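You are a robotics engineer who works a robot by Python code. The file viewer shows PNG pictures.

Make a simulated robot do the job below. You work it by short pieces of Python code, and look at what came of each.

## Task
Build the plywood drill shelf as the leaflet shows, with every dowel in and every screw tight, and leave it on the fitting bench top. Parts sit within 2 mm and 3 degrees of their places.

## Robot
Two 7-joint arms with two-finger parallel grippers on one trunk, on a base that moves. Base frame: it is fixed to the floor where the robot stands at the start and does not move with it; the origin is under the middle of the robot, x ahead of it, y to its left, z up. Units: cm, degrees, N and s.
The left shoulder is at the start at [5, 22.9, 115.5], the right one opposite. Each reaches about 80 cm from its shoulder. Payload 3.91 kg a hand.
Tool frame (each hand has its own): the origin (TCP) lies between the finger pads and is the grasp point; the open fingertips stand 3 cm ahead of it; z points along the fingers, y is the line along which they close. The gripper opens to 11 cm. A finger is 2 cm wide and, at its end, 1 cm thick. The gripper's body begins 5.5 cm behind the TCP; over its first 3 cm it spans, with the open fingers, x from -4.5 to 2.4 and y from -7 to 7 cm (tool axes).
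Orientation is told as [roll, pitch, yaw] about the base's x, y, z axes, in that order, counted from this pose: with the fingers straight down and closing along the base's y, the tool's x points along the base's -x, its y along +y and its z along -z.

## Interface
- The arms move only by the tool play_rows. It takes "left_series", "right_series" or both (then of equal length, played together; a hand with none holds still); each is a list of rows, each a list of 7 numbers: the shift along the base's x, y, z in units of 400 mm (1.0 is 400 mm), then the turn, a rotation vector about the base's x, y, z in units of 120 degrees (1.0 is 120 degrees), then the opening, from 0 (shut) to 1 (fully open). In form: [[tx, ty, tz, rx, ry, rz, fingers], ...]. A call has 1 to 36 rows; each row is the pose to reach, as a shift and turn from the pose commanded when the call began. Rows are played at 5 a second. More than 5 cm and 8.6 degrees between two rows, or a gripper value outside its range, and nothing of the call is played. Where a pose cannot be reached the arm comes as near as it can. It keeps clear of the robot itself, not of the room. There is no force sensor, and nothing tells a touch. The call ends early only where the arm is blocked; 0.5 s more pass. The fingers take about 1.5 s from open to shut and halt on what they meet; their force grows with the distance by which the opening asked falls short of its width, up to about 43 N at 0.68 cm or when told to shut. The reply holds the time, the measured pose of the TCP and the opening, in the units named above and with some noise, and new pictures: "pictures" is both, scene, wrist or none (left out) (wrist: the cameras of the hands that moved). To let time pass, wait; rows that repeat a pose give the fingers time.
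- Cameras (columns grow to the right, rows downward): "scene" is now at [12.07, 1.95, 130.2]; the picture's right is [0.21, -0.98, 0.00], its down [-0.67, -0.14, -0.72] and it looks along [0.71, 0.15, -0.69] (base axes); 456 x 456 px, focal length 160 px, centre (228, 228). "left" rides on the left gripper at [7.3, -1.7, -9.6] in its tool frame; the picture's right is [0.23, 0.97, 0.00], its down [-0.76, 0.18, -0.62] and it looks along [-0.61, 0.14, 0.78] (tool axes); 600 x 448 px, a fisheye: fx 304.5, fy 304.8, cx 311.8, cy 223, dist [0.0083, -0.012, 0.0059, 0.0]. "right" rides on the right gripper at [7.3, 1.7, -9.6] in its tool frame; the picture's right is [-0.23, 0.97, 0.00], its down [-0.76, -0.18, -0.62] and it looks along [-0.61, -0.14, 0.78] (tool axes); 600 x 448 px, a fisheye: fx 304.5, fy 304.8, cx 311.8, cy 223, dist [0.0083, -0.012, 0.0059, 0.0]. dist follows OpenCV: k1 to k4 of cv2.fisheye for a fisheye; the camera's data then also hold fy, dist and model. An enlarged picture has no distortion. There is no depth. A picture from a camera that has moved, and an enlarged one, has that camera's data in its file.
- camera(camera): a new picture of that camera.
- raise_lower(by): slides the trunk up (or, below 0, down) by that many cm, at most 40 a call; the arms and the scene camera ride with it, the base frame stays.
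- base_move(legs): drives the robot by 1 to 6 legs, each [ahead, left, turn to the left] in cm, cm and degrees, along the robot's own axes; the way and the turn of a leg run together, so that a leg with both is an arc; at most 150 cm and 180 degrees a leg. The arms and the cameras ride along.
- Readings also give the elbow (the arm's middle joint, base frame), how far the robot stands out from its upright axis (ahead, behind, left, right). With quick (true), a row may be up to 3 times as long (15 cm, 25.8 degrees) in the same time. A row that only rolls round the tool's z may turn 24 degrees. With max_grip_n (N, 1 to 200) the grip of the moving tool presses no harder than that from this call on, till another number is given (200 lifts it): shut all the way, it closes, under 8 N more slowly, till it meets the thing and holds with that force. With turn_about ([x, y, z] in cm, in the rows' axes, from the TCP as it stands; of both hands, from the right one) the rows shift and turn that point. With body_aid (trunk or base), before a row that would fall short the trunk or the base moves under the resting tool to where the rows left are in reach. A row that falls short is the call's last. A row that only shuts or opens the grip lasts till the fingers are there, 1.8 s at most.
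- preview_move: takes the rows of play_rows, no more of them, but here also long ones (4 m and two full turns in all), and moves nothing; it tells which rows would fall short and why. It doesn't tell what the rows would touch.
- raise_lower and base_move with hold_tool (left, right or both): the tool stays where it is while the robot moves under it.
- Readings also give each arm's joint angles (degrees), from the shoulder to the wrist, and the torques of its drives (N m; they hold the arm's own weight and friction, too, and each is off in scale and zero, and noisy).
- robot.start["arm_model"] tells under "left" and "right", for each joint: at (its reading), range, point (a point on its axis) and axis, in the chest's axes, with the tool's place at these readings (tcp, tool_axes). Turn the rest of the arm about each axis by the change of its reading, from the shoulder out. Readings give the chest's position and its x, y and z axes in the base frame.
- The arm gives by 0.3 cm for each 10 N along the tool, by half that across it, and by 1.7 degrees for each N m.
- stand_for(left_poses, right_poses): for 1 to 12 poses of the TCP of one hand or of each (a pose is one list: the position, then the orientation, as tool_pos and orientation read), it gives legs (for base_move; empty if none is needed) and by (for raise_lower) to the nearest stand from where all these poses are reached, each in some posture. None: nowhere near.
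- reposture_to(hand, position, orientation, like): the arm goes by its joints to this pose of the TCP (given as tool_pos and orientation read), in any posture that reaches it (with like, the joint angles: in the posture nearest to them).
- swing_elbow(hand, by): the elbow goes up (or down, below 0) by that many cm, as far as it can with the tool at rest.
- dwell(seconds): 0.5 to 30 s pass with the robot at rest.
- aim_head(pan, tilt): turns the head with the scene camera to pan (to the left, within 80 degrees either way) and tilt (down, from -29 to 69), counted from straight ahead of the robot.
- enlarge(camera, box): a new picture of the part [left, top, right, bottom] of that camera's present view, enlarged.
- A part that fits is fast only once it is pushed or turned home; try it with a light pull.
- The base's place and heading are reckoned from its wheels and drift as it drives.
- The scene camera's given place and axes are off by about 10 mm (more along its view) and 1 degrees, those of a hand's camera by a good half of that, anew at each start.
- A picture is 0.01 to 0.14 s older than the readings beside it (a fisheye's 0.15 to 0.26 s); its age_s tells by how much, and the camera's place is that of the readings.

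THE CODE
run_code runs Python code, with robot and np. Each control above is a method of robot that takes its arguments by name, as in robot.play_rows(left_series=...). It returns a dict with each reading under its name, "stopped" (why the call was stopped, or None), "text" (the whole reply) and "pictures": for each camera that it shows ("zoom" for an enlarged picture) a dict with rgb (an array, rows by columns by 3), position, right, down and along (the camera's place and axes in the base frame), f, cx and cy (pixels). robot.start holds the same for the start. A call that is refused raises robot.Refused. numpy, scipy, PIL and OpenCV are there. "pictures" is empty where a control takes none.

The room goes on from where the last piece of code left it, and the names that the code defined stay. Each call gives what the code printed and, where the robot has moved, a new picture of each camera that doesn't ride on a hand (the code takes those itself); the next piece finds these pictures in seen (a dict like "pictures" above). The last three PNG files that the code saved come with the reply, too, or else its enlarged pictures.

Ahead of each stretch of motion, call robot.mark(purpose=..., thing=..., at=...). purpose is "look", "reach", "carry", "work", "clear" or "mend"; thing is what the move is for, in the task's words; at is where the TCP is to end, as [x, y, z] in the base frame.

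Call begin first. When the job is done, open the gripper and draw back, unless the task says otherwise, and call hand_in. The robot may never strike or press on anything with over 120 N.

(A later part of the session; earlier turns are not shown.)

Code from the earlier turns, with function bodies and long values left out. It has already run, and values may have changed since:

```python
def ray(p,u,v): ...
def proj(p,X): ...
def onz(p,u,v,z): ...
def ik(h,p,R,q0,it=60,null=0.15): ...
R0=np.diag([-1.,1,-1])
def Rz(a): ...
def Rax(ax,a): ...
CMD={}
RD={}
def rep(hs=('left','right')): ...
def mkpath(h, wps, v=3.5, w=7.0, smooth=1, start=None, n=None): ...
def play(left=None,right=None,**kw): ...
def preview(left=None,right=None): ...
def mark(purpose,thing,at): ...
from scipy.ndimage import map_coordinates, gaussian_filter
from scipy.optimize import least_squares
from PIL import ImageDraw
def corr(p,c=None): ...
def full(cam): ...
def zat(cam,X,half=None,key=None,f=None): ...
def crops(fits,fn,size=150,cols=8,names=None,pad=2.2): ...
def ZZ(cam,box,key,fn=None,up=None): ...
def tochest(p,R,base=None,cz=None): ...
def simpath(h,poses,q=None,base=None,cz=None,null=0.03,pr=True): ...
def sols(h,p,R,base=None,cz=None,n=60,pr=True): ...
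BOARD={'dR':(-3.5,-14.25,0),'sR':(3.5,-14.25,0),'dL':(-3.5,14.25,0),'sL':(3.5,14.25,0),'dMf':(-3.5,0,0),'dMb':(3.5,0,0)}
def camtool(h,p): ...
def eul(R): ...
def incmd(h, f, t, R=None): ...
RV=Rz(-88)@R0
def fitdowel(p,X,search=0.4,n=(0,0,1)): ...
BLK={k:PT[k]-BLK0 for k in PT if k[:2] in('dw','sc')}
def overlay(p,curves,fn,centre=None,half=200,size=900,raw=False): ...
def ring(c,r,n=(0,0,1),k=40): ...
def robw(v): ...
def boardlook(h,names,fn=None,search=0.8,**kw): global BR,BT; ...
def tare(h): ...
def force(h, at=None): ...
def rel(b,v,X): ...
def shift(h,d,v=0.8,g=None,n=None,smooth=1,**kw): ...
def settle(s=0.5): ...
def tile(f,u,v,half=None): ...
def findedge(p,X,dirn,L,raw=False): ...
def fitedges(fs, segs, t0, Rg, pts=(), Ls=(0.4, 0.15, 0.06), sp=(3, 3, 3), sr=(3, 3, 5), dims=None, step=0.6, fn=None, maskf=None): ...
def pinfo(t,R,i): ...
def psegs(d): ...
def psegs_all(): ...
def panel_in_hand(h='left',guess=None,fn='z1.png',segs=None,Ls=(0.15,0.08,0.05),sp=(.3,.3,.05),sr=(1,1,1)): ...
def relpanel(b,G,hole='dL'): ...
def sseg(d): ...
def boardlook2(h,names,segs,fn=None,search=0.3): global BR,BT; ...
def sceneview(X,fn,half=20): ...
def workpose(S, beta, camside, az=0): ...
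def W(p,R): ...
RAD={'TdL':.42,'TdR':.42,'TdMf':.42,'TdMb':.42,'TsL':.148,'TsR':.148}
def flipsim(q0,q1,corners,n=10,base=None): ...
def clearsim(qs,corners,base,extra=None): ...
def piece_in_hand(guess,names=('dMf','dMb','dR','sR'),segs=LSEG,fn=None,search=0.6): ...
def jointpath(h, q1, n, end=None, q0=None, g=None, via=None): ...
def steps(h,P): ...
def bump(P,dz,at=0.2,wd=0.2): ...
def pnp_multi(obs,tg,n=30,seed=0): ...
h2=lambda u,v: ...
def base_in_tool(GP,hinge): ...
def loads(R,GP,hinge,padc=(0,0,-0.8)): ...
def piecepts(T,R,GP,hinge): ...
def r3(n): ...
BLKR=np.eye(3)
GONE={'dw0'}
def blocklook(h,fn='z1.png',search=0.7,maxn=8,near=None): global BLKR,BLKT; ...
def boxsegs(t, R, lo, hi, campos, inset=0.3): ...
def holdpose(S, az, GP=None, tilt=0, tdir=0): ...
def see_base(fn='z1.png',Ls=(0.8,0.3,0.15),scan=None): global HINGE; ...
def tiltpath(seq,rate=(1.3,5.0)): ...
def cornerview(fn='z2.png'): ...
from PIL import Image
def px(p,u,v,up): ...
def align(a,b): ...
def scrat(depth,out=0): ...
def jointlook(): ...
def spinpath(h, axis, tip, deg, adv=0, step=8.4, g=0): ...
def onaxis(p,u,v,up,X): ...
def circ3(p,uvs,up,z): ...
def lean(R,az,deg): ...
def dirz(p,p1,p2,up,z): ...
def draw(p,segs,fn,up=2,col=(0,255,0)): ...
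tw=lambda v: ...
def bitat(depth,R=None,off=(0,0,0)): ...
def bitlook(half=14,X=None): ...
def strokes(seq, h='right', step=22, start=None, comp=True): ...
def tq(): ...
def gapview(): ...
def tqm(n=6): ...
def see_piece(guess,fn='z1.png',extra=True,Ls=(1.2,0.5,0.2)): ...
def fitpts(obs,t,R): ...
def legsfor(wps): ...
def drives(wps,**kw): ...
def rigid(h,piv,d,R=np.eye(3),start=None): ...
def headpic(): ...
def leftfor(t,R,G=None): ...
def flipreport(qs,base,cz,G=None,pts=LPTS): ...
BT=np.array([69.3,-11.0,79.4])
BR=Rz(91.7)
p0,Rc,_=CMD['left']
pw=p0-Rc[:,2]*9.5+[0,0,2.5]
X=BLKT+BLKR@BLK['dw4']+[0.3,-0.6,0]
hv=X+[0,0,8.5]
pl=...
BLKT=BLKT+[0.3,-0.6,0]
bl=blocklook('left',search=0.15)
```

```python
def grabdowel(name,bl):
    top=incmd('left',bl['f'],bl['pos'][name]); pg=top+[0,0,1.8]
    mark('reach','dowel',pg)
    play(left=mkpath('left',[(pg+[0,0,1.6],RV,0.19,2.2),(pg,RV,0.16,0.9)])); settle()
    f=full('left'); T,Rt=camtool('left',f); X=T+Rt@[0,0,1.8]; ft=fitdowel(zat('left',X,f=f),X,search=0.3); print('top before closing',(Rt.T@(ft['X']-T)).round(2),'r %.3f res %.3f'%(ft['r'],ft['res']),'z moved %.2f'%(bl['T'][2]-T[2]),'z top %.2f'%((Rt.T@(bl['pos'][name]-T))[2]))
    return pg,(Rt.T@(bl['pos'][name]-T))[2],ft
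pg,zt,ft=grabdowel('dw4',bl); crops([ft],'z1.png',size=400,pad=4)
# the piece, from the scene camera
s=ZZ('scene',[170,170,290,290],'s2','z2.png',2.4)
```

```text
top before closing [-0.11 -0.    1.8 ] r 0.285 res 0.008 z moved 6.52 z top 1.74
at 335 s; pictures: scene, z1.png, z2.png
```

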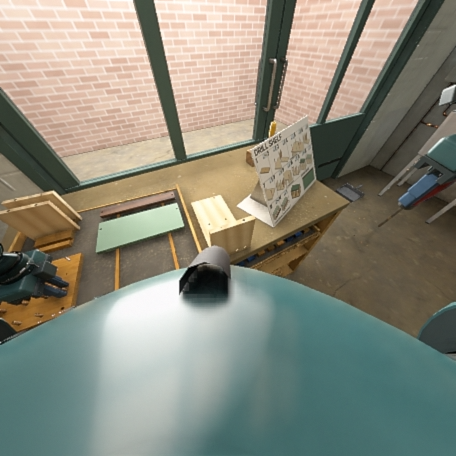

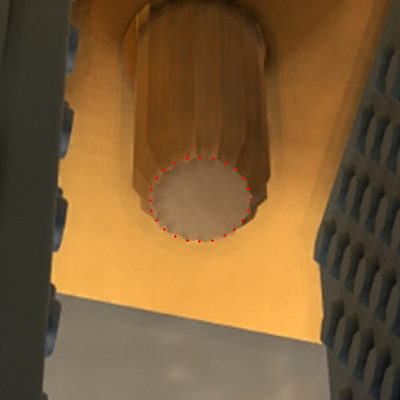

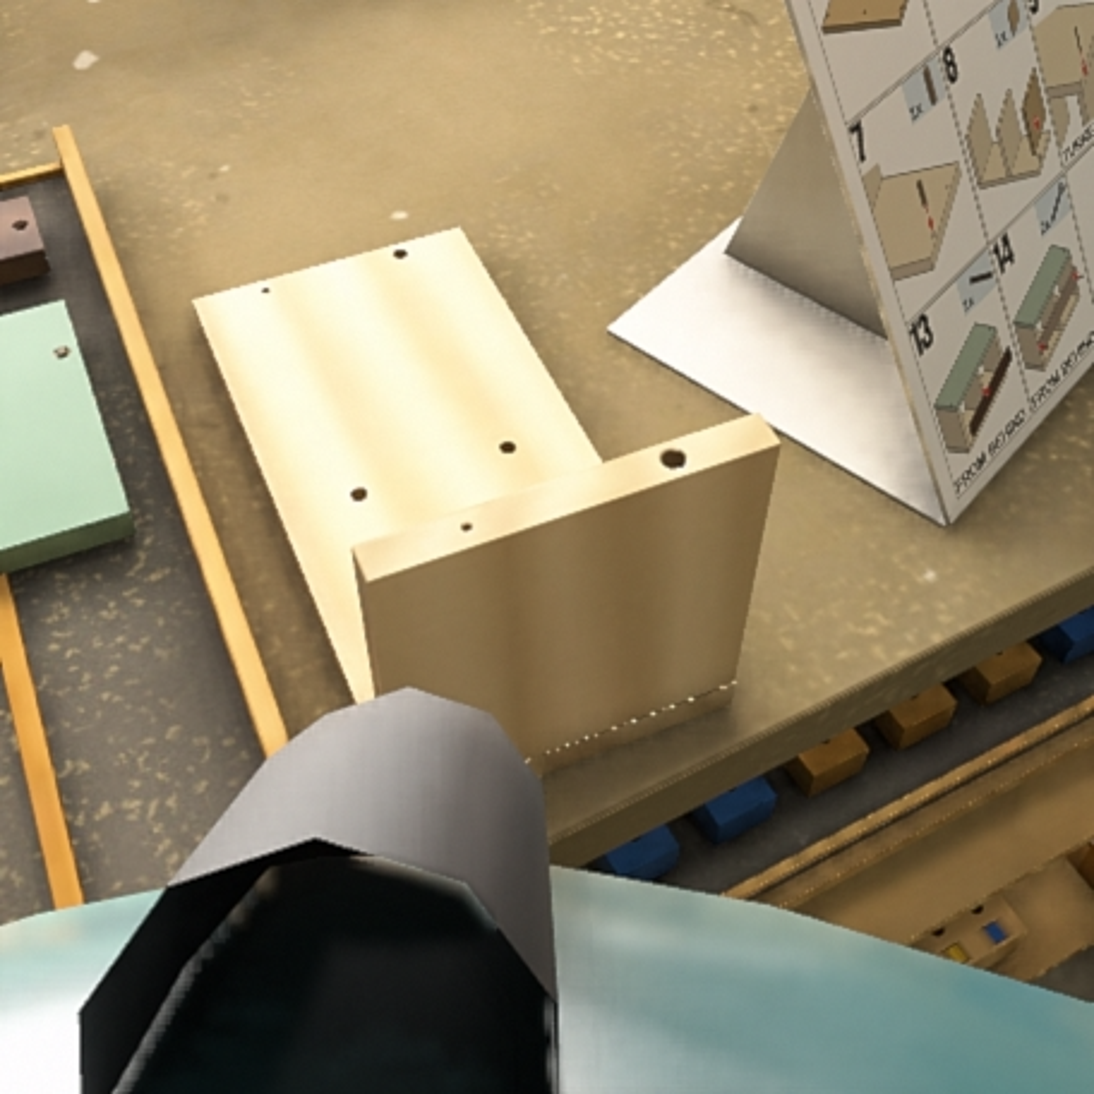

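```python
obs=[(s,265,290,2.4,BOARD['sR']),(s,400,254,2.4,BOARD['dR']),(s,673,458,2.4,BOARD['TdL']),(s,466,526,2.4,BOARD['TsL']),(s,358,494,2.4,BOARD['dMb']),(s,508,447,2.4,BOARD['dMf']),(s,460,227,2.4,(-7,-15,0)),(s,192,301,2.4,(7,-15,0))]
t,R=fitpts(obs,BT,BR); print(t,eul(R)); BT=np.array([t[0],t[1],79.4])+0*t; BR=Rz(eul(R)[2])
def hole(n): return BT+BR@np.array(BOARD[n])
def carrydowel(name,pg,hn,via,up=2.2):
    GONE.add(name); hv=hole(hn)+[0,0,4.8+up]
    pl=[[pg,RV,0.0]]*4; st=pl[-1]
    pl+=mkpath('left',[(pg+[0,0,2.0],RV,0,1.2),(pg+[0,-1,5.0],RV,0,2.5)]+[(v,RV,0) for v in via(hv)]+[(hv,RV,0,2.0)],v=4.5,start=st,smooth=2)
    tx=preview(left=pl); print(len(pl),tx)
    if 'every row' not in tx: return False
    mark('carry','dowel',hv-[0,0,up+1]); play(left=pl); settle(); return True
ok=carrydowel('dw4',pg,'dMb',lambda hv:[np.array([66,18,92.]),hv+[0,4,3]])
rep(('left',))
if ok:
    b=boardlook('left',['dMb','dMf','dR','sR'],'z1.png',search=0.8,prior_tilt=0.1)
    Image.fromarray(b['f']['rgb']).resize((1200,896),Image.LANCZOS).save('z2.png')
    p=zat('left',b['T']+b['Rt']@[0,0,5],f=b['f']); Image.fromarray(p['rgb']).resize((1080,1080),Image.BICUBIC).save('z3.png')
```

```text
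res [ 0.02  0.03 -0.   -0.02  0.01 -0.01 -0.02 -0.01  0.03  0.02 -0.01  0.02 -0.02 -0.   -0.01 -0.04]
[ 69.289 -10.962  79.515] [ 0.202  0.018 91.767]
21 every row is in reach
t 341.6 stopped None base [18.51, 4.45, -20.5] chest z 115.58
left [69.2  -7.57 86.26] [0.0, 0.0, -88.2] w 0.61 err [ 0.02 -0.11 -0.14] [ 0.   0.  -0.2] 
    q [61.9, 15.0, -65.0, 75.8, 59.3, -98.2, -15.2] elbow [58.73, 20.17, 101.95]
dropped ['dMf']
board [ 69.237 -11.083  79.465] [-0.011 -0.037 91.805] res 0.0023 | cmd [ 69.17  -11.047  79.555] [ 0.067  0.078 92.005] [0.001, 0.002, 0.002]
at 342 s; pictures: scene, z1.png, z2.png, z3.png
```

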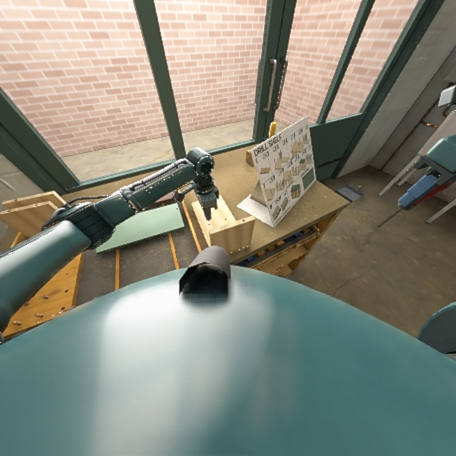

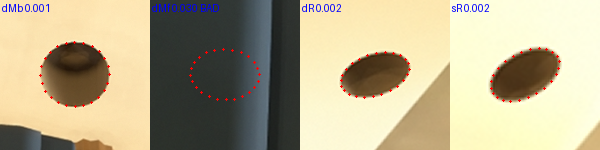

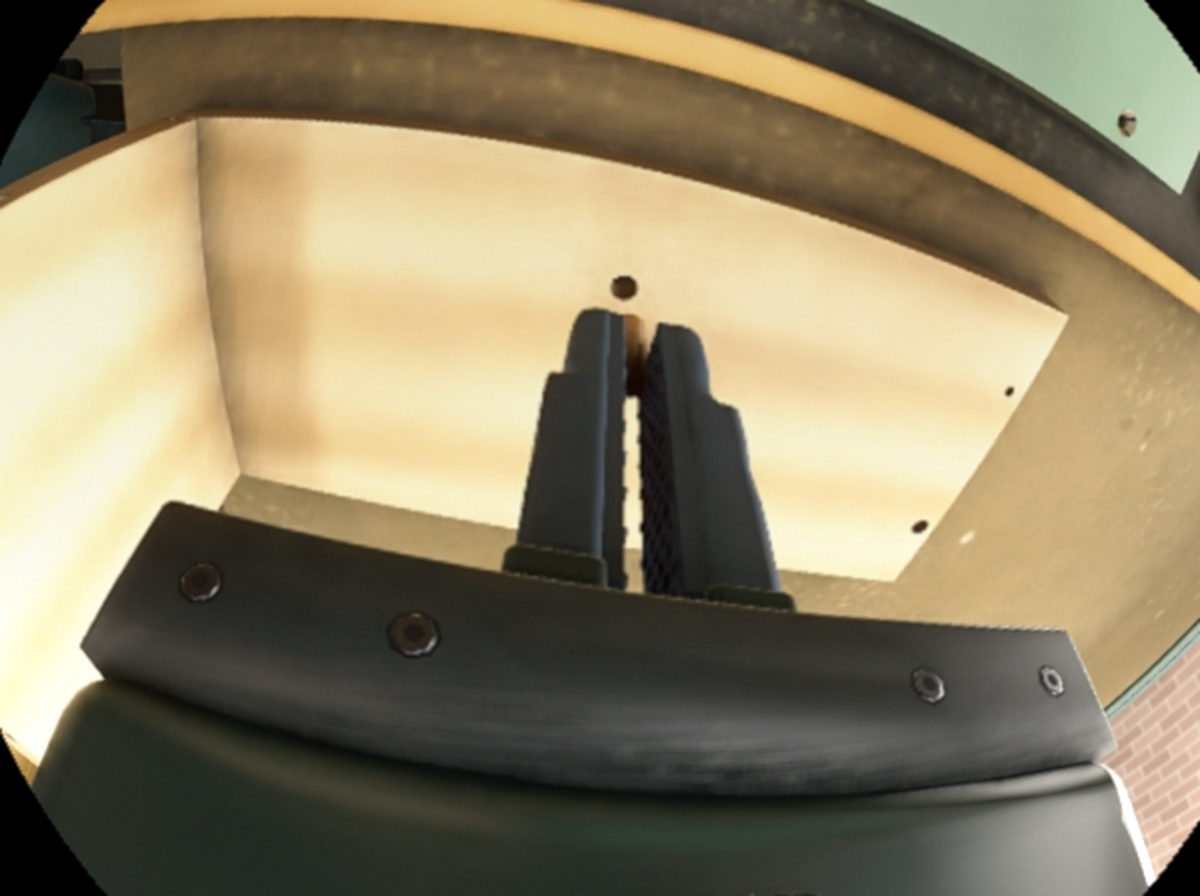

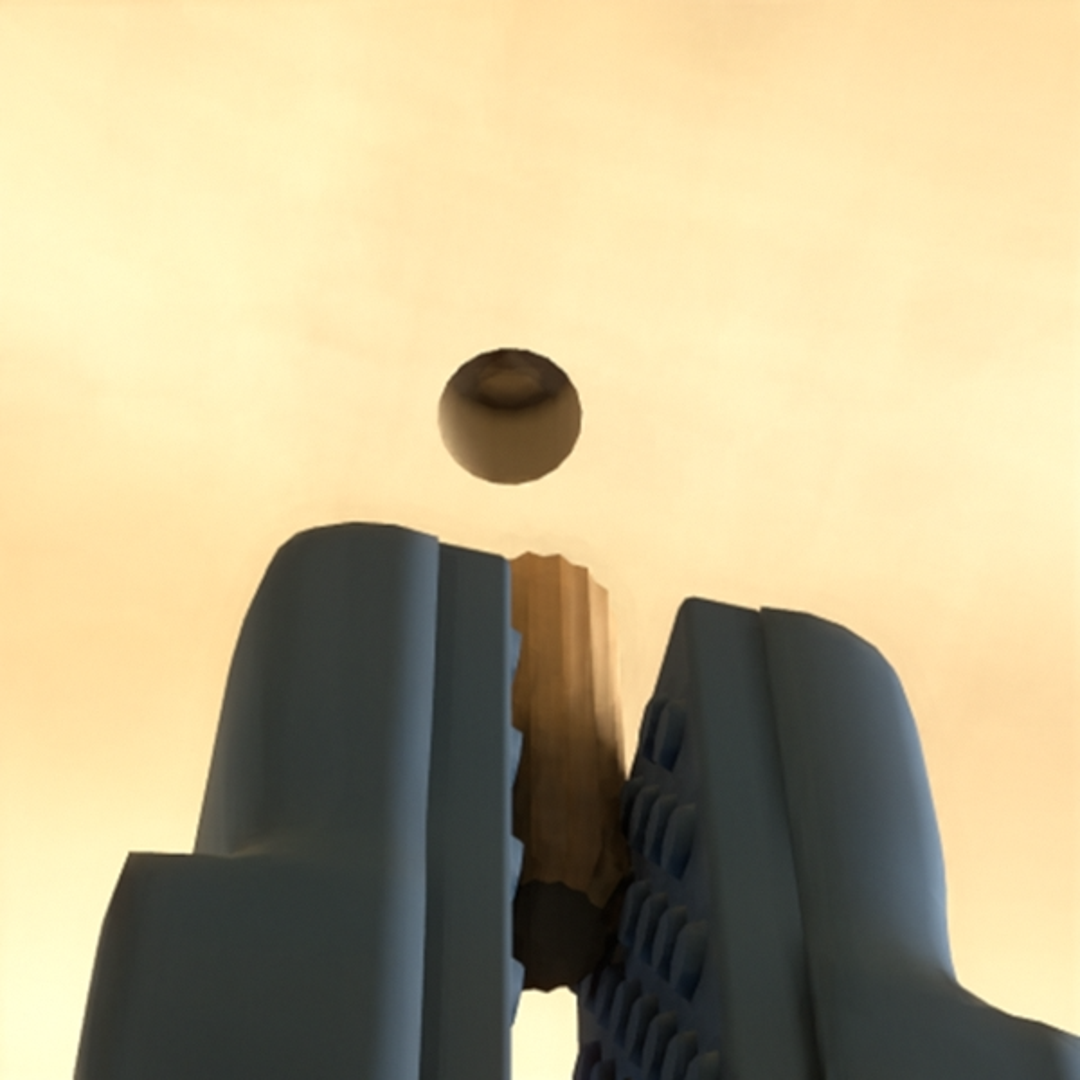

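```python
def dowel_end(f,zt,fn=None,x0=-0.06):
    T,Rt=camtool('left',f); p=zat('left',T+Rt@[0,0,4.5],f=f); p['g']=gaussian_filter(p['rgb'].astype(float),(0.9,0.9,0)); c=np.array([x0,0,zt+2.8]); pts=[]
    for L in (0.15,0.06):
        P=[]; pts=[]
        for th in np.radians(np.arange(-35,56,5)):
            X=T+Rt@(c+[.385*np.cos(th),.385*np.sin(th),0]); e=findedge(p,X,Rt@[-np.sin(th),np.cos(th),0],L)
            if e is None: continue
            o,d=ray(corr(p),*e[0]); o,d=Rt.T@(o-T),Rt.T@d; P.append((o+d*(c[2]-o[2])/d[2])[:2]); pts.append(e[0])
        P=np.array(P); s_=least_squares(lambda x:np.r_[np.linalg.norm(P-x,axis=1)-.385,x[1]*0.3],c[:2],loss='cauchy',f_scale=0.015); c[:2]=s_.x
    if fn:
        im=Image.fromarray(p['rgb']).resize((1200,1200),Image.BICUBIC); d=ImageDraw.Draw(im)
        for u,v in pts: d.ellipse([2*u-2,2*v-2,2*u+2,2*v+2],fill='lime')
        for zz,rr in ((zt,.29),(zt+2.8,.385)):
            for u,v in proj(corr(p),[T+Rt@[c[0]+rr*np.cos(t),c[1]+rr*np.sin(t),zz] for t in np.linspace(0,6.28,30)]): d.ellipse([2*u-1,2*v-1,2*u+1,2*v+1],fill='red')
        im.crop((300,300,900,1200)).save(fn)
    print('dowel end',c[:2].round(3),'res %.3f'%np.median(np.abs(s_.fun)),len(P)); return np.array([c[0],c[1],zt+3.0])
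DWL=dowel_end(b['f'],zt,'z1.png'); print(rel(b,DWL,BOARD['dMb']))
```

```text
dowel end [-0.113 -0.001] res 0.004 19
[-0.034 -0.133  2.11 ]
at 342 s; pictures: z1.png
```

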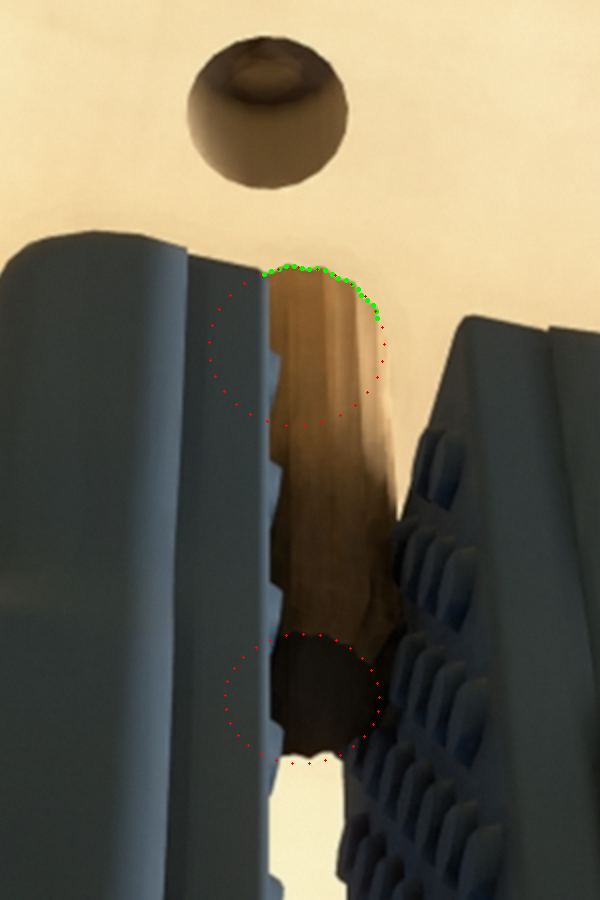

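```python
def goto_rel(b,e,height,v=0.8,h='left'):
    d=b['R']@np.array([-e[0],-e[1],height-e[2]]); p0=CMD[h][0]
    wps=[(p0+d,None,None)] if abs(d[2])<0.8 else [(p0+d*[1,1,0.6],None,None),(p0+d,None,None,0.5)]
    play(**{h:mkpath(h,wps,v=v)}); settle()
def look_dowel(hn,names,fn='z1.png',v=None):
    global b
    b=boardlook('left',list(names),None,search=0.25,prior_tilt=0.06,rad=RAD); e=rel(b,DWL if v is None else v,BOARD[hn]); X=b['t']+b['R']@np.array(BOARD[hn])
    print('end in hole frame',e.round(3),'F',(b['R'].T@force('left',at=DWL)).round(1),'w',RD['left_width'])
    p=zat('left',X,f=b['f']); overlay(p,[(ring(X,.4),'red')],fn,half=170); return e
e=rel(b,DWL,BOARD['dMb']); goto_rel(b,e,0.25); tare('left')
e=look_dowel('dMb',['dMb','dR','sR'])
```

```text
dropped ['dMb']
board [ 69.262 -11.151  79.408] [ 0.    -0.    91.739] res 0.0000 | cmd [ 69.153 -11.073  79.665] [ 0.043 -0.011 92.043] [0.002, 0.002]
end in hole frame [ 0.03  -0.024  0.134] F [0. 0. 0.] w 0.61
at 343 s; pictures: scene, z1.png
```

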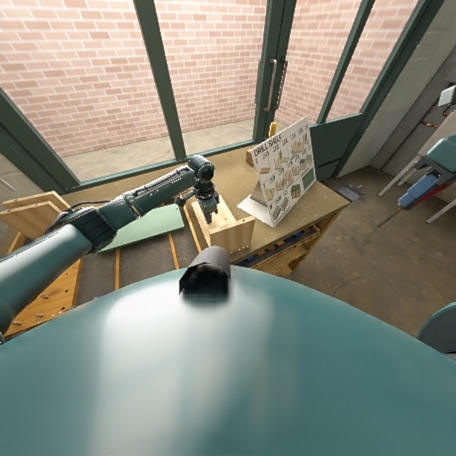

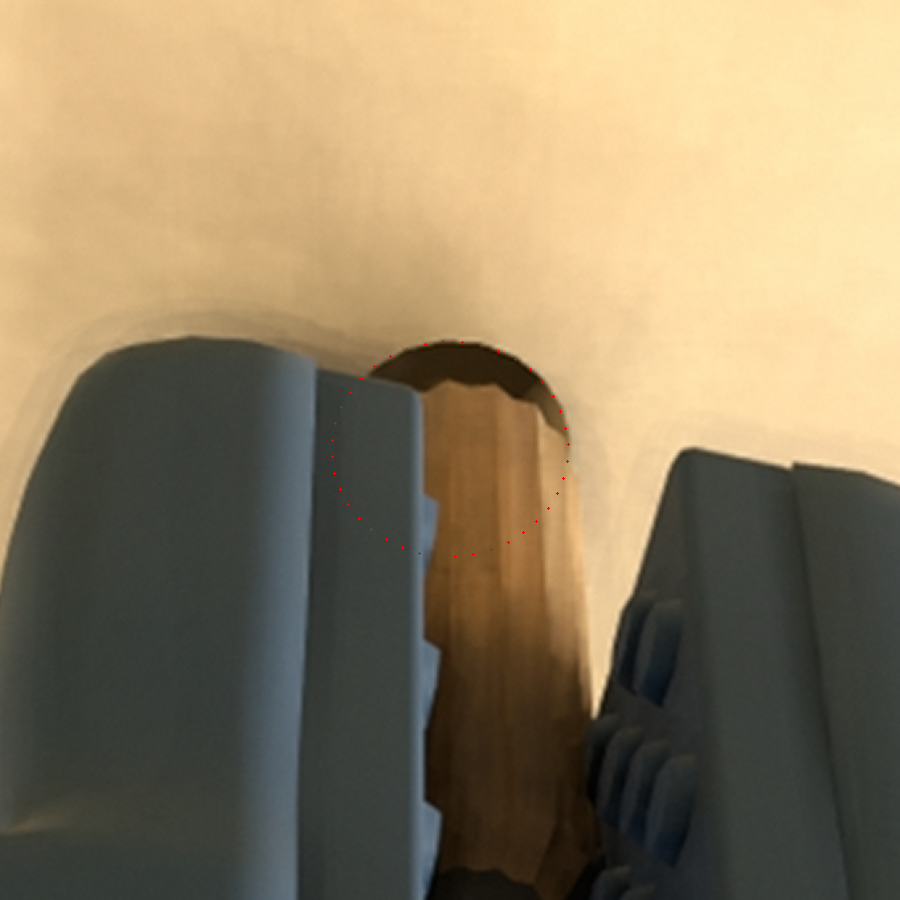

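```python
def press(b,e,depth,over,v=0.35,h='left'):
    p0=CMD[h][0]; d0=b['R']@np.array([-0.7*e[0],-0.7*e[1],-e[2]-0.25]); d1=b['R']@np.array([-0.7*e[0],-0.7*e[1],-e[2]-depth-over])
    mark('work','dowel',p0+d1+[0,0,over]); play(**{h:mkpath(h,[(p0+d0,None,None,0.25),(p0+d1,None,None,v)])}); settle()
def topslip(f,zt,x):
    # how far the dowel has slid in the fingers, from the far rim of its top
    T,Rt=camtool('left',f); p=zat('left',T+Rt@[0,0,2.5],f=f); p['g']=gaussian_filter(p['rgb'].astype(float),(0.9,0.9,0)); zs=[]
    for y in (-0.08,-0.04,0,0.04):
        X=T+Rt@[x-0.27,y,zt]; e=findedge(p,X,Rt@[0,1,0],0.25)
        if e is None: continue
        o,d=ray(corr(p),*e[0]); o,d=Rt.T@(o-T),Rt.T@d; zs.append((o+d*(x-0.27-o[0])/d[0])[2])
    return np.median(zs)
z0=topslip(b['f'],zt,DWL[0]); print(z0)
press(b,e,1.0,0.95); rep(('left',))
e=look_dowel('dMb',['dR','sR']); z1=topslip(b['f'],zt,DWL[0]); print('slip',z0-z1,'depth',-e[2]-(z0-z1))
```

```text
1.868492100552901
t 345.7 stopped None base [18.51, 4.45, -20.5] chest z 115.62
left [69.07 -7.53 83.25] [0.2, 0.0, -88.3] w 0.61 err [ 0.04 -0.08  0.79] [ 0.01 -0.2  -0.3 ] 
    q [59.5, 14.4, -66.2, 73.6, 57.3, -94.7, -16.4] elbow [58.46, 20.02, 100.85]
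board [ 69.225 -11.197  79.319] [ 0.    -0.    91.618] res 0.0000 | cmd [ 69.171 -11.062  78.574] [ 0.121 -0.036 92.023] [0.002, 0.002]
end in hole frame [-0.002  0.011 -0.86 ] F [ -4.1  -1.8 -17.3] w 0.61
slip -0.007189196673737186 depth 0.867481307454455
at 346 s; pictures: scene, z1.png
```

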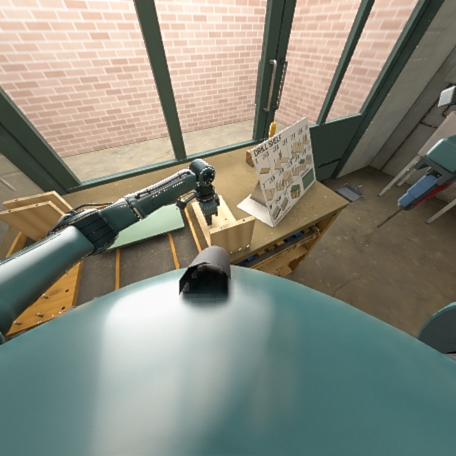

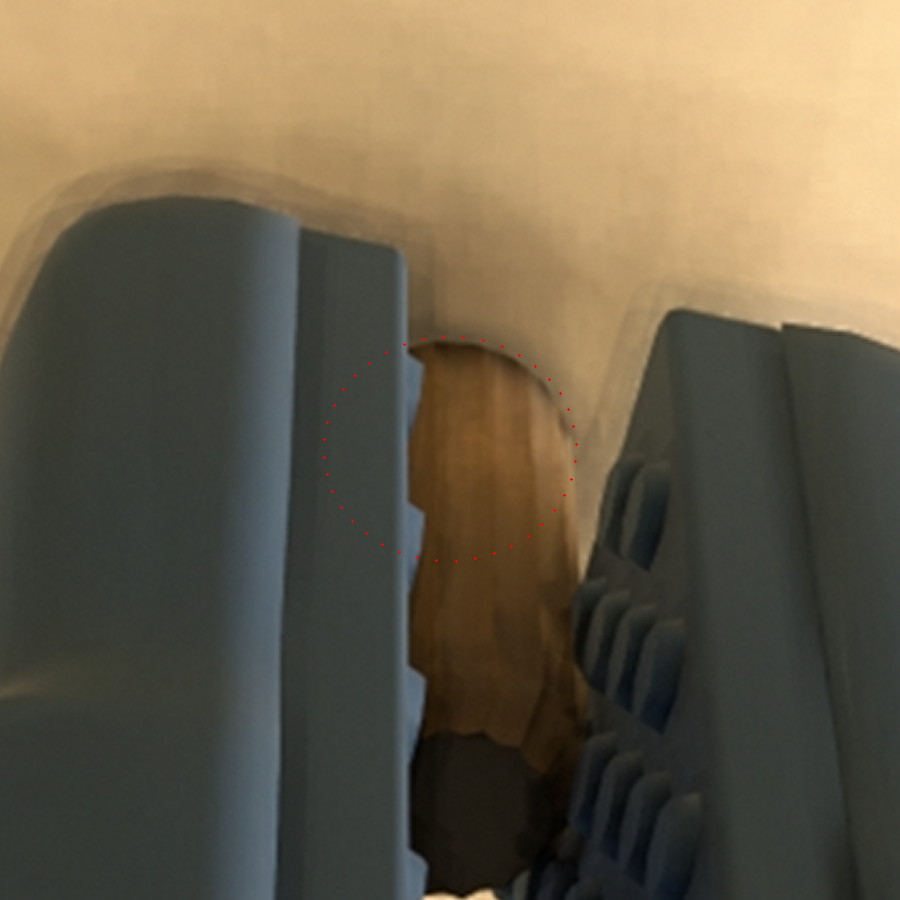

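```python
shift('left',[0,0,-0.35],v=0.3); settle()
e=look_dowel('dMb',['dR','sR']); z1=topslip(b['f'],zt,DWL[0]); print('slip',z0-z1,'depth',-e[2]-(z0-z1))
```

```text
board [ 69.294 -11.09   79.466] [-0.   -0.   91.62] res 0.0000 | cmd [ 69.182 -11.019  78.367] [ 0.376 -0.118 91.978] [0.002, 0.002]
end in hole frame [-0.047  0.021 -1.009] F [ -3.7  -0.7 -20.8] w 0.61
slip 0.010409451069479658 depth 0.9983958183990718
at 347 s; pictures: scene, z1.png
```

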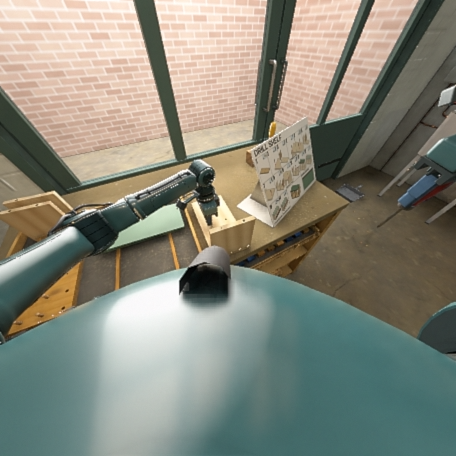

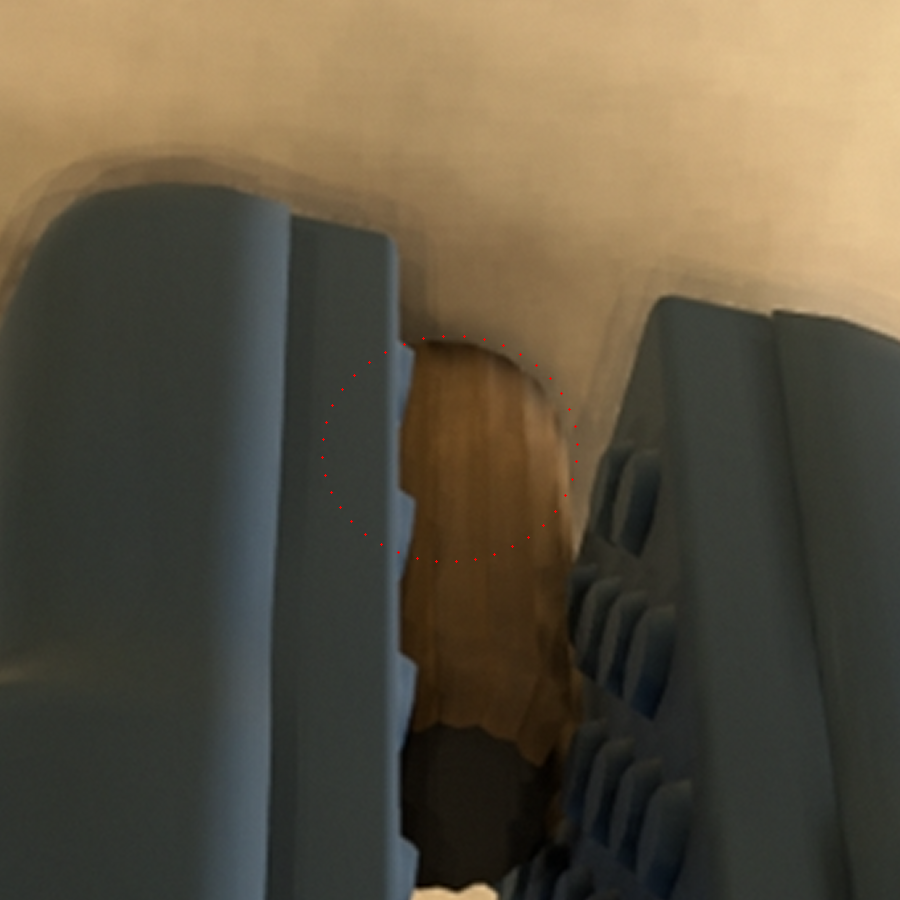

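```python
shift('left',[0,0,-0.3],v=0.3); settle()
e=look_dowel('dMb',['dR','sR']); z1=topslip(b['f'],zt,DWL[0]); print('slip',z0-z1,'depth',-e[2]-(z0-z1)); rep(('left',))
```

```text
board [ 69.129 -11.195  79.416] [ 0.     0.    91.605] res 0.0000 | cmd [ 69.167 -10.992  78.352] [ 0.282 -0.324 92.114] [0.002, 0.002]
end in hole frame [-0.079 -0.001 -1.305] F [ -2.2  -0.6 -20.5] w 0.61
slip 0.1306795807659089 depth 1.174557457679634
t 348.3 stopped None base [18.51, 4.45, -20.5] chest z 115.62
left [69.2  -7.52 82.95] [0.3, -0.3, -88.4] w 0.61 err [ 0.17 -0.07  1.14] [-0.29 -0.31 -0.4 ] 
    q [59.0, 14.4, -66.3, 73.4, 56.9, -94.0, -16.6] elbow [58.19, 20.51, 100.38]
at 348 s; pictures: scene, z1.png
```

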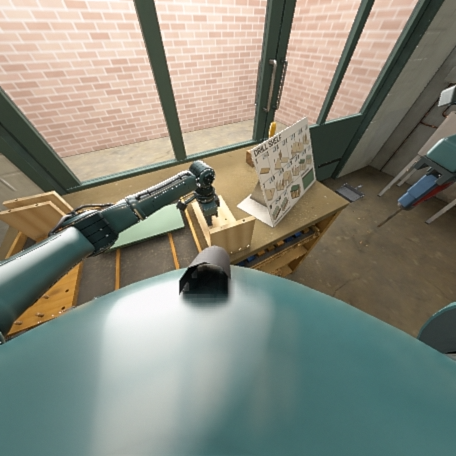

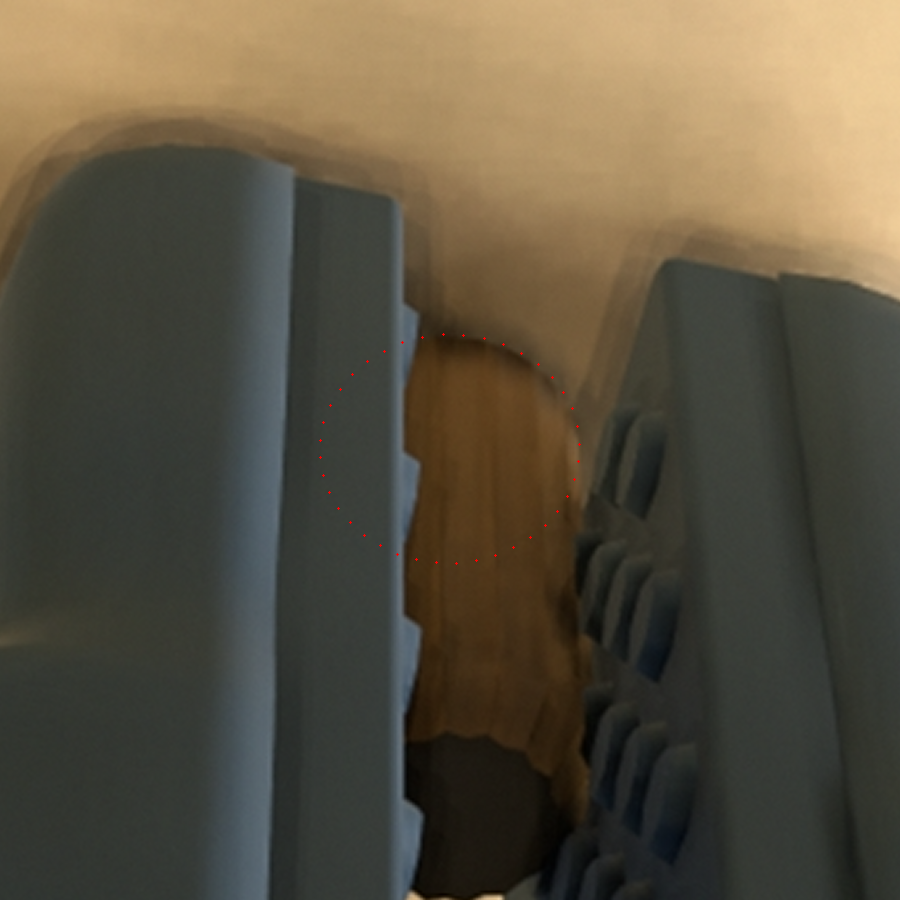

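```python
def release_to_block(name,relieve,via):
    p0=CMD['left'][0]; X=BLKT+BLKR@BLK[name]; hv=X+[0,0,7.5]
    pl=mkpath('left',[(p0+[0,0,relieve],None,0,0.6),(None,None,0.17),(None,None,0.18),(p0+[0,0,relieve+3.0],RV,0.2,1.8)]+[(v,RV,0.22) for v in via(p0,hv)]+[(hv,RV,0.22,2.5)],v=4.5,smooth=1)
    tx=preview(left=pl); print(len(pl),tx)
    if 'every row' not in tx: return None
    mark('reach','dowel',X+[0,0,1.8]); play(left=pl); settle(); rep(('left',))
    bl=blocklook('left',search=0.4); print(name,(bl['Rt'].T@(bl['pos'][name]-bl['T'])).round(2) if name in bl['pos'] else 'NOT FITTED'); return bl
bl=release_to_block('dw5',1.15,lambda p0,hv:[p0+[0,5,7],np.array([65,20,92.])])
c=sceneview(hole('dMb')+[0,-3,1],'z2.png',half=20)
```

```text
22 every row is in reach
t 353.8 stopped None base [18.51, 4.45, -20.5] chest z 115.21
left [58.95 43.24 89.81] [0.0, 0.1, -88.2] w 2.46 err [-0.02 -0.03  0.1 ] [ 0.1  0.  -0.2] 
    q [36.0, 114.7, -66.3, 119.3, 95.5, -56.9, -59.9] elbow [35.6, 53.44, 124.86]
block [53.953 38.626 82.047] [-0.03   0.024 -0.896] res 0.059 ['dw6', 'dw2', 'sc2', 'dw5', 'dw1', 'sc1', 'sc5', 'sc4']
dw5 [ 0.01 -0.01  7.57]
at 354 s; pictures: scene, z1.png, z2.png
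```

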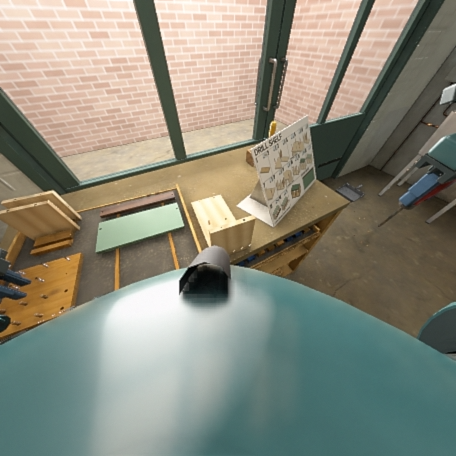

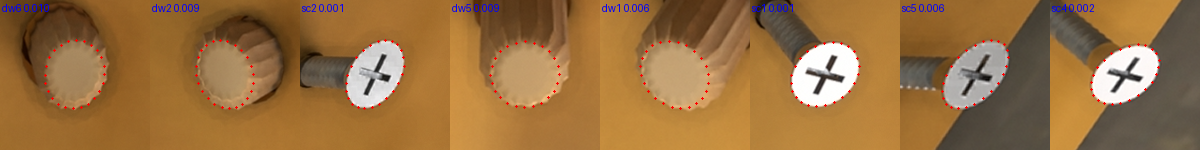

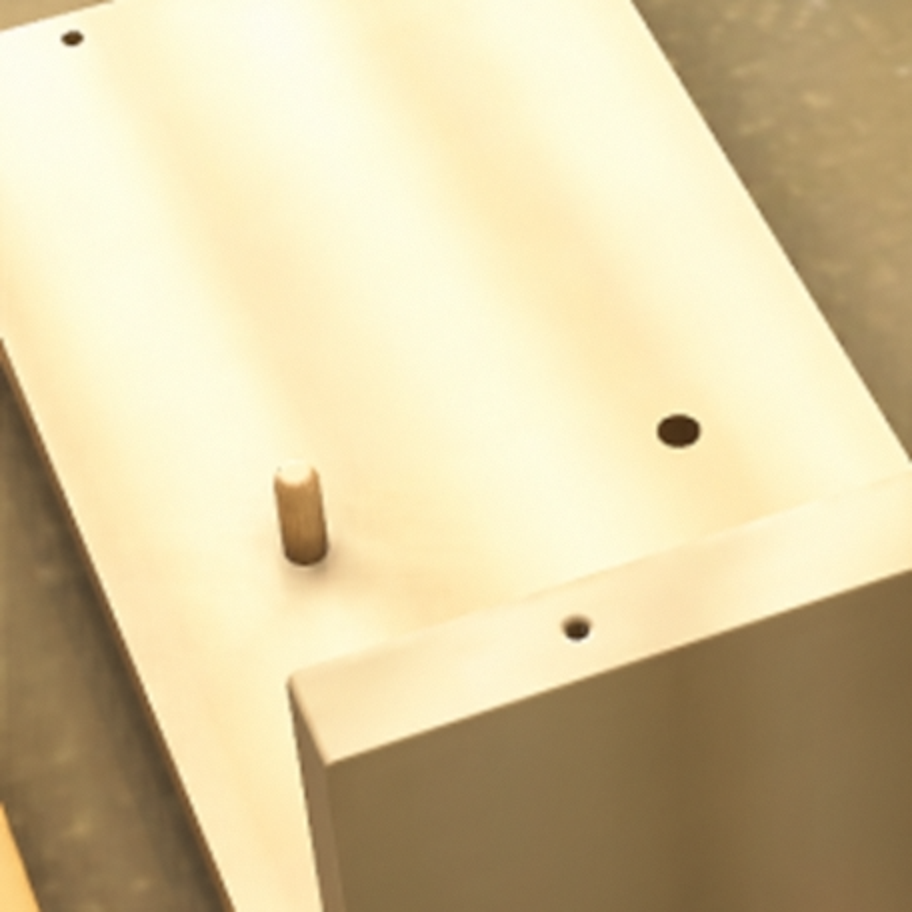

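```python
def stick(c,base,top,z,up=2):
    B=onz(*px(c,*base,up),z); o,d=ray(*px(c,*top,up)); t=((B-o)[:2]@d[:2])/(d[:2]@d[:2]); return (o+d*t-B).round(2)
print(stick(c,(306,548),(295,472),79.4))
pg,zt,ft=grabdowel('dw5',bl)
ok=carrydowel('dw5',pg,'dMf',lambda hv:[np.array([66,18,92.]),hv+[0,5,3.5]])
rep(('left',))
if ok:
    b=boardlook('left',['dMf','dR','sR'],None,search=0.6,prior_tilt=0.1)
    DWL=dowel_end(b['f'],zt,'z1.png'); e=rel(b,DWL,BOARD['dMf']); print(e)
    Image.fromarray(b['f']['rgb']).resize((1200,896),Image.LANCZOS).save('z2.png')
```

```text
[-0. -0.  2.]
top before closing [ 0.04 -0.06  1.8 ] r 0.248 res 0.008 z moved 5.84 z top 1.73
24 every row is in reach
t 362.2 stopped None base [18.51, 4.45, -20.5] chest z 115.5
left [ 69.12 -14.7   86.14] [-0.2, 0.2, -88.0] w 0.63 err [-0.11 -0.01 -0.28] [0.19 0.21 0.  ] 
    q [67.3, 1.6, -68.8, 57.6, 60.1, -93.9, -16.9] elbow [58.11, 13.25, 104.33]
board [ 69.2   -11.117  79.441] [ 0.005 -0.016 91.724] res 0.0009 | cmd [ 69.221 -11.147  79.715] [-0.129  0.047 91.85 ] [0.001, 0.001, 0.003]
dowel end [0.036 0.014] res 0.004 19
[-0.01   0.09   1.971]
at 362 s; pictures: scene, z1.png, z2.png
```

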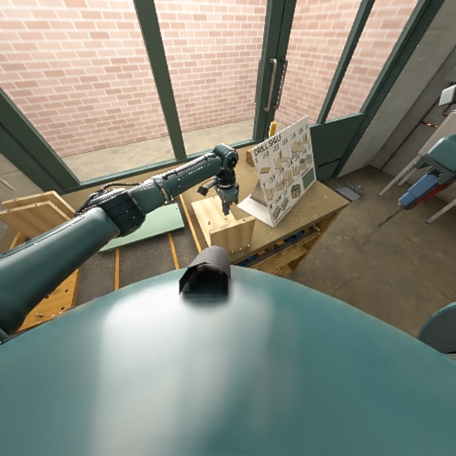

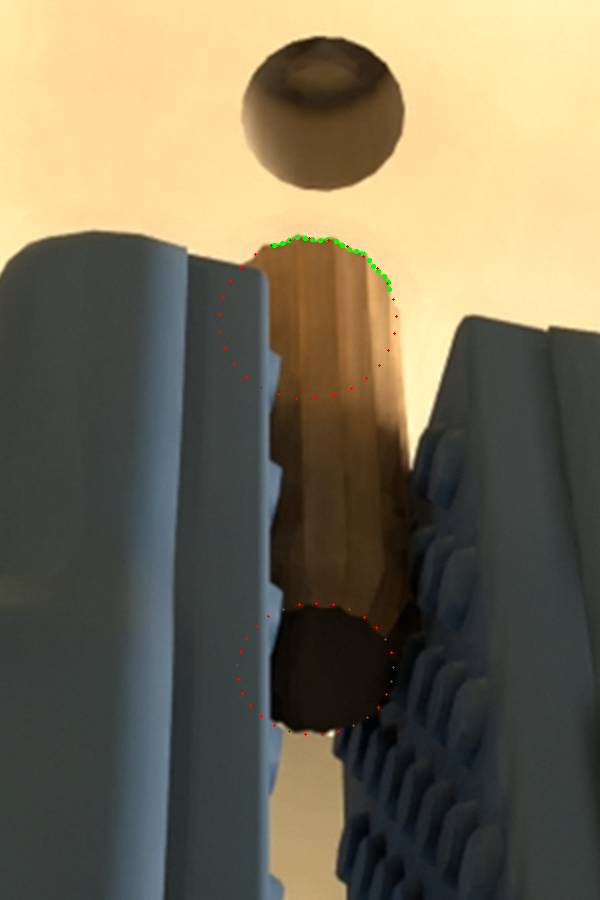

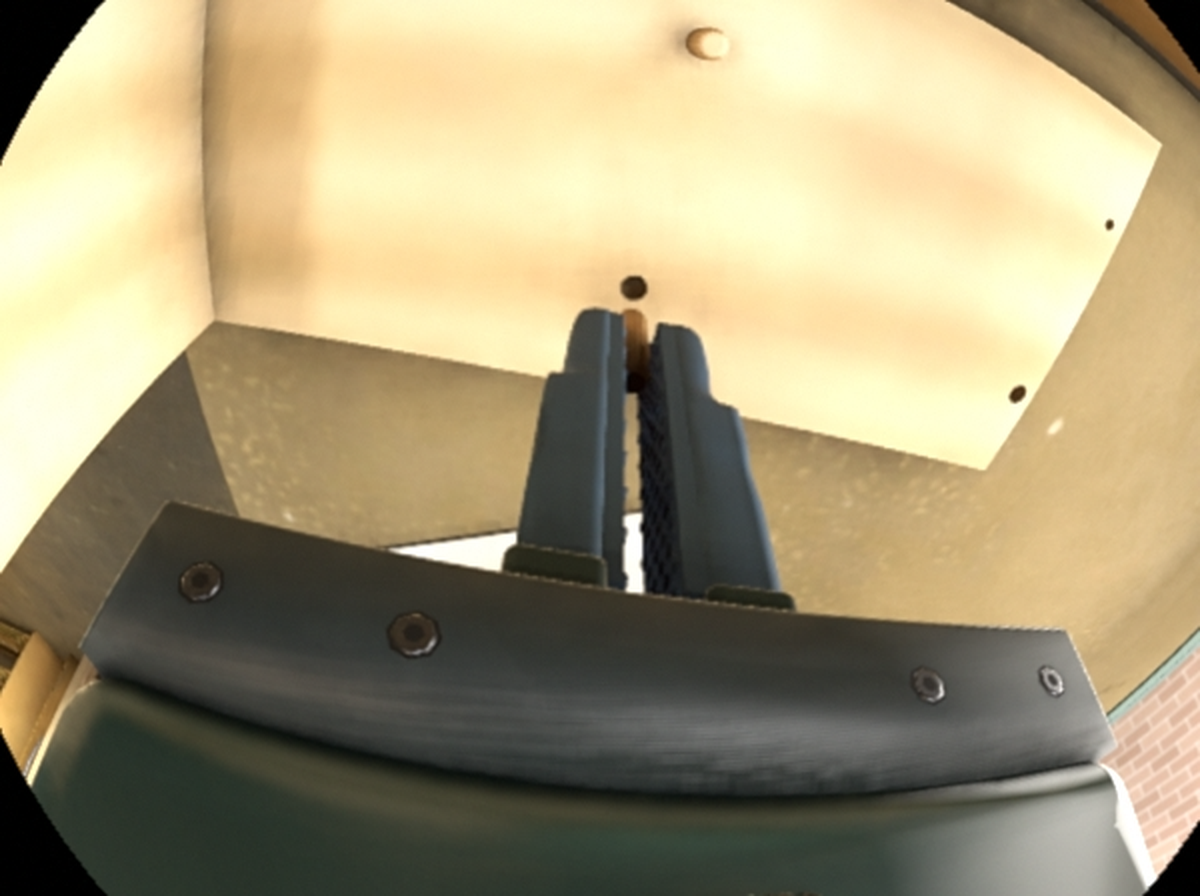

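```python
def insert(hn,names,e,depth=1.0,over=1.55,tol=0.06):
    goto_rel(b,e,0.3); tare('left'); e=look_dowel(hn,names)
    if np.hypot(*e[:2])>tol:
        if np.hypot(*e[:2])>0.25: return e
        goto_rel(b,e*[0.9,0.9,1],min(e[2],0.15),v=0.3); e=look_dowel(hn,names)
        if np.hypot(*e[:2])>0.085: return e
    z0=topslip(b['f'],zt,DWL[0]); press(b,e,depth,over); e=look_dowel(hn,names); z1=topslip(b['f'],zt,DWL[0]); print('slip %.2f depth %.2f'%(z0-z1,-e[2]-(z0-z1))); rep(('left',)); return e
e=insert('dMf',['dR','sR'],e)
```

```text
board [ 69.324 -11.168  79.405] [ 0.    -0.    91.642] res 0.0000 | cmd [ 69.234 -11.116  79.561] [-0.285  0.051 91.838] [0.002, 0.002]
end in hole frame [-0.029  0.016  0.453] F [0. 0. 0.] w 0.63
board [ 69.161 -11.001  79.294] [ 0.    -0.    91.622] res 0.0000 | cmd [ 69.217 -11.005  78.53 ] [-0.018  0.068 91.755] [0.001, 0.001]
end in hole frame [-0.118 -0.011 -1.52 ] F [ -1.7  -1.7 -16. ] w 0.63
slip 0.22 depth 1.30
t 366.9 stopped None base [18.51, 4.45, -20.5] chest z 115.47
left [ 69.51 -14.73  82.53] [0.0, 0.0, -88.1] w 0.63 err [ 0.18 -0.07  0.79] [ 0.   0.  -0.1] 
    q [64.5, 0.2, -69.8, 53.0, 58.0, -89.5, -19.2] elbow [57.11, 12.5, 102.55]
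at 367 s; pictures: scene, z1.png
```

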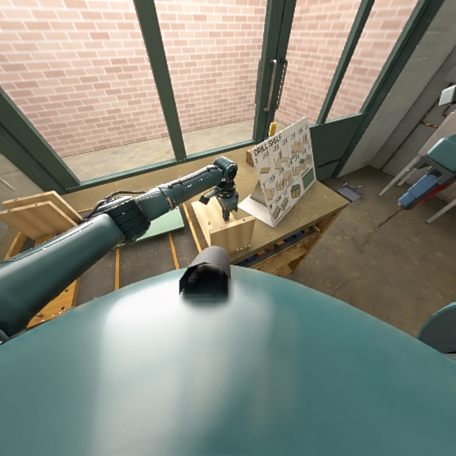

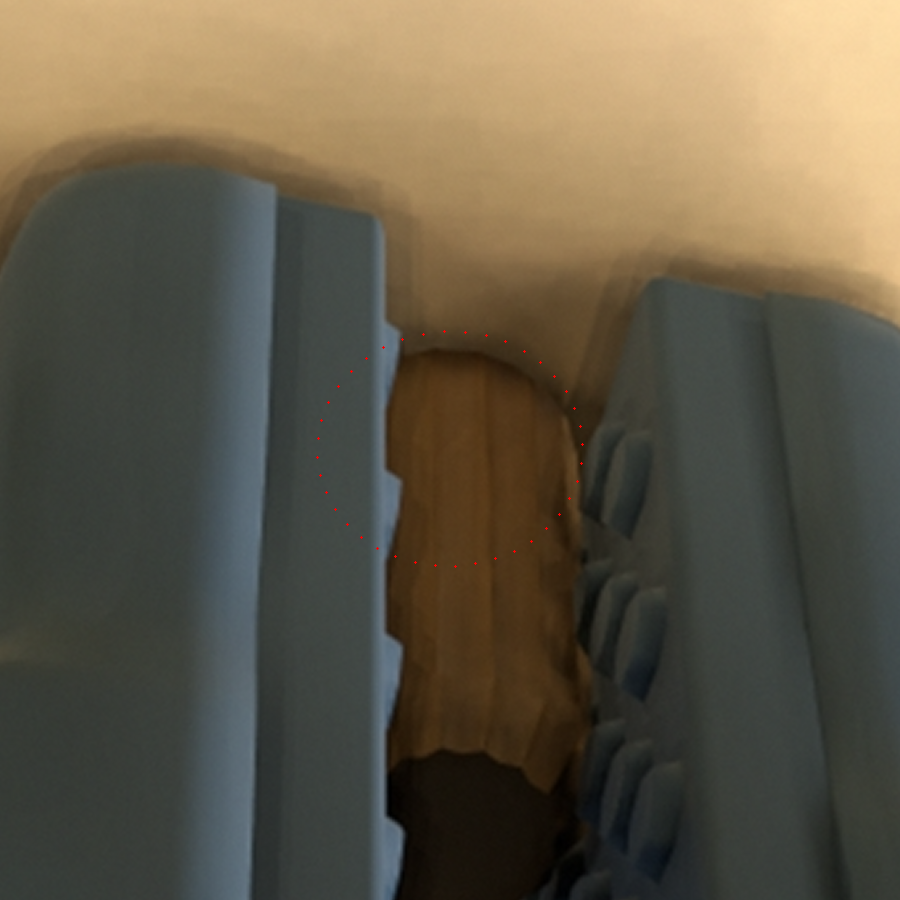

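```python
for st in [(19.9,6,-40),(19.9,6,-35),(19.5,8.5,-42),(19.8,6,-46)]:
    out=[]
    for nm,X,R,q in [('p2',[84.4,47,87.4],RV,[70,80,-70,40,85,-85,-88]),('p3',[89.4,50.5,87.4],RV,[70,80,-70,30,85,-85,-88]),('p3up',[89.4,50.5,95],RV,[70,80,-70,30,85,-85,-88]),('dR',[83.6,-14.2,83],RV,[66,10,-70,40,60,-88,-20]),('pR',[83.6,-14.2,91],Rz(92)@R0,[66,10,-70,40,60,-88,160]),('div',[69.3,-11,88],RV,[66,20,-70,80,60,-92,-20]),('dw1',BLKT+BLKR@BLK['dw1']+[0,0,1.8],RV,[36,120,-66,125,95,-57,-60]),('dw6',BLKT+BLKR@BLK['dw6']+[0,0,1.8],RV,[36,120,-66,125,95,-57,-60]),('dw3',BLKT+BLKR@BLK['dw3']+[0,0,1.8],RV,[36,120,-66,125,95,-57,-60])]:
        qq,e_,a_=ik('left',*tochest(np.array(X,float),R,st,115.5),np.array(q,float),null=0.05); out.append('%s %s %.1f'%(nm,qq.round(0).astype(int).tolist(),e_))
    print(st); print('\n'.join('   '+o for o in out))
```

```text
(19.9, 6, -40)
   p2 [47, 100, -79, 64, 111, -66, -88] 0.0
   p3 [43, 83, -59, 30, 101, -78, -103] 0.0
   p3up [60, 88, -62, 36, 91, -88, -100] 0.0
   dR [68, 21, -65, 42, 65, -85, -31] 0.0
   pR [73, 24, -61, 49, 64, -95, 152] 0.0
   div [68, 39, -74, 93, 73, -92, 3] 0.0
   dw1 [18, 129, -104, 128, 87, -7, -54] 0.0
   dw6 [45, 132, -110, 114, 106, -29, -81] 0.0
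   dw3 [54, 140, -121, 111, 108, -32, -95] 0.0
(19.9, 6, -35)
   p2 [47, 92, -69, 62, 102, -71, -85] 0.0
   p3 [56, 74, -59, 27, 87, -82, -103] 0.0
   p3up [69, 79, -62, 33, 81, -91, -100] 0.0
   dR [71, 8, -63, 25, 61, -83, -39] 0.0
   pR [76, 13, -62, 37, 62, -94, 146] 0.0
   div [70, 31, -76, 88, 73, -92, 1] 0.0
   dw1 [20, 128, -97, 129, 82, -15, -49] 0.0
   dw6 [39, 127, -101, 115, 103, -31, -76] 0.0
   dw3 [48, 134, -114, 113, 106, -31, -90] 0.0
(19.5, 8.5, -42)
   p2 [48, 102, -80, 68, 111, -65, -84] 0.0
   p3 [41, 88, -64, 38, 108, -74, -98] 0.0
   p3up [57, 92, -64, 43, 96, -86, -95] 0.0
   dR [69, 18, -64, 34, 63, -84, -33] 0.0
   pR [74, 22, -61, 43, 63, -95, 150] 0.0
   div [68, 38, -74, 90, 73, -92, 3] 0.0
   dw1 [21, 130, -106, 131, 68, -9, -34] 0.0
   dw6 [41, 132, -110, 117, 104, -26, -76] 0.0
   dw3 [50, 140, -121, 115, 107, -27, -91] 0.0
(19.8, 6, -46)
   p2 [56, 107, -94, 64, 117, -63, -92] 0.0
   p3 [37, 91, -77, 31, 126, -72, -108] 0.0
   p3up [58, 97, -75, 36, 106, -83, -103] 0.0
   dR [65, 34, -65, 54, 67, -86, -26] 0.0
   pR [70, 36, -60, 60, 67, -96, 157] 0.0
   div [64, 48, -71, 99, 73, -92, 6] 0.0
   dw1 [31, 134, -120, 126, 99, -9, -71] 0.0
   dw6 [52, 138, -119, 112, 108, -30, -87] 0.0
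   dw3 [59, 147, -127, 108, 110, -33, -102] 0.0
at 367 s; pictures: none, as the robot has not moved
```

```python
s=ZZ('scene',[0,180,90,270],'s2','z1.png',2.4)
```

```text
at 367 s; pictures: z1.png
```

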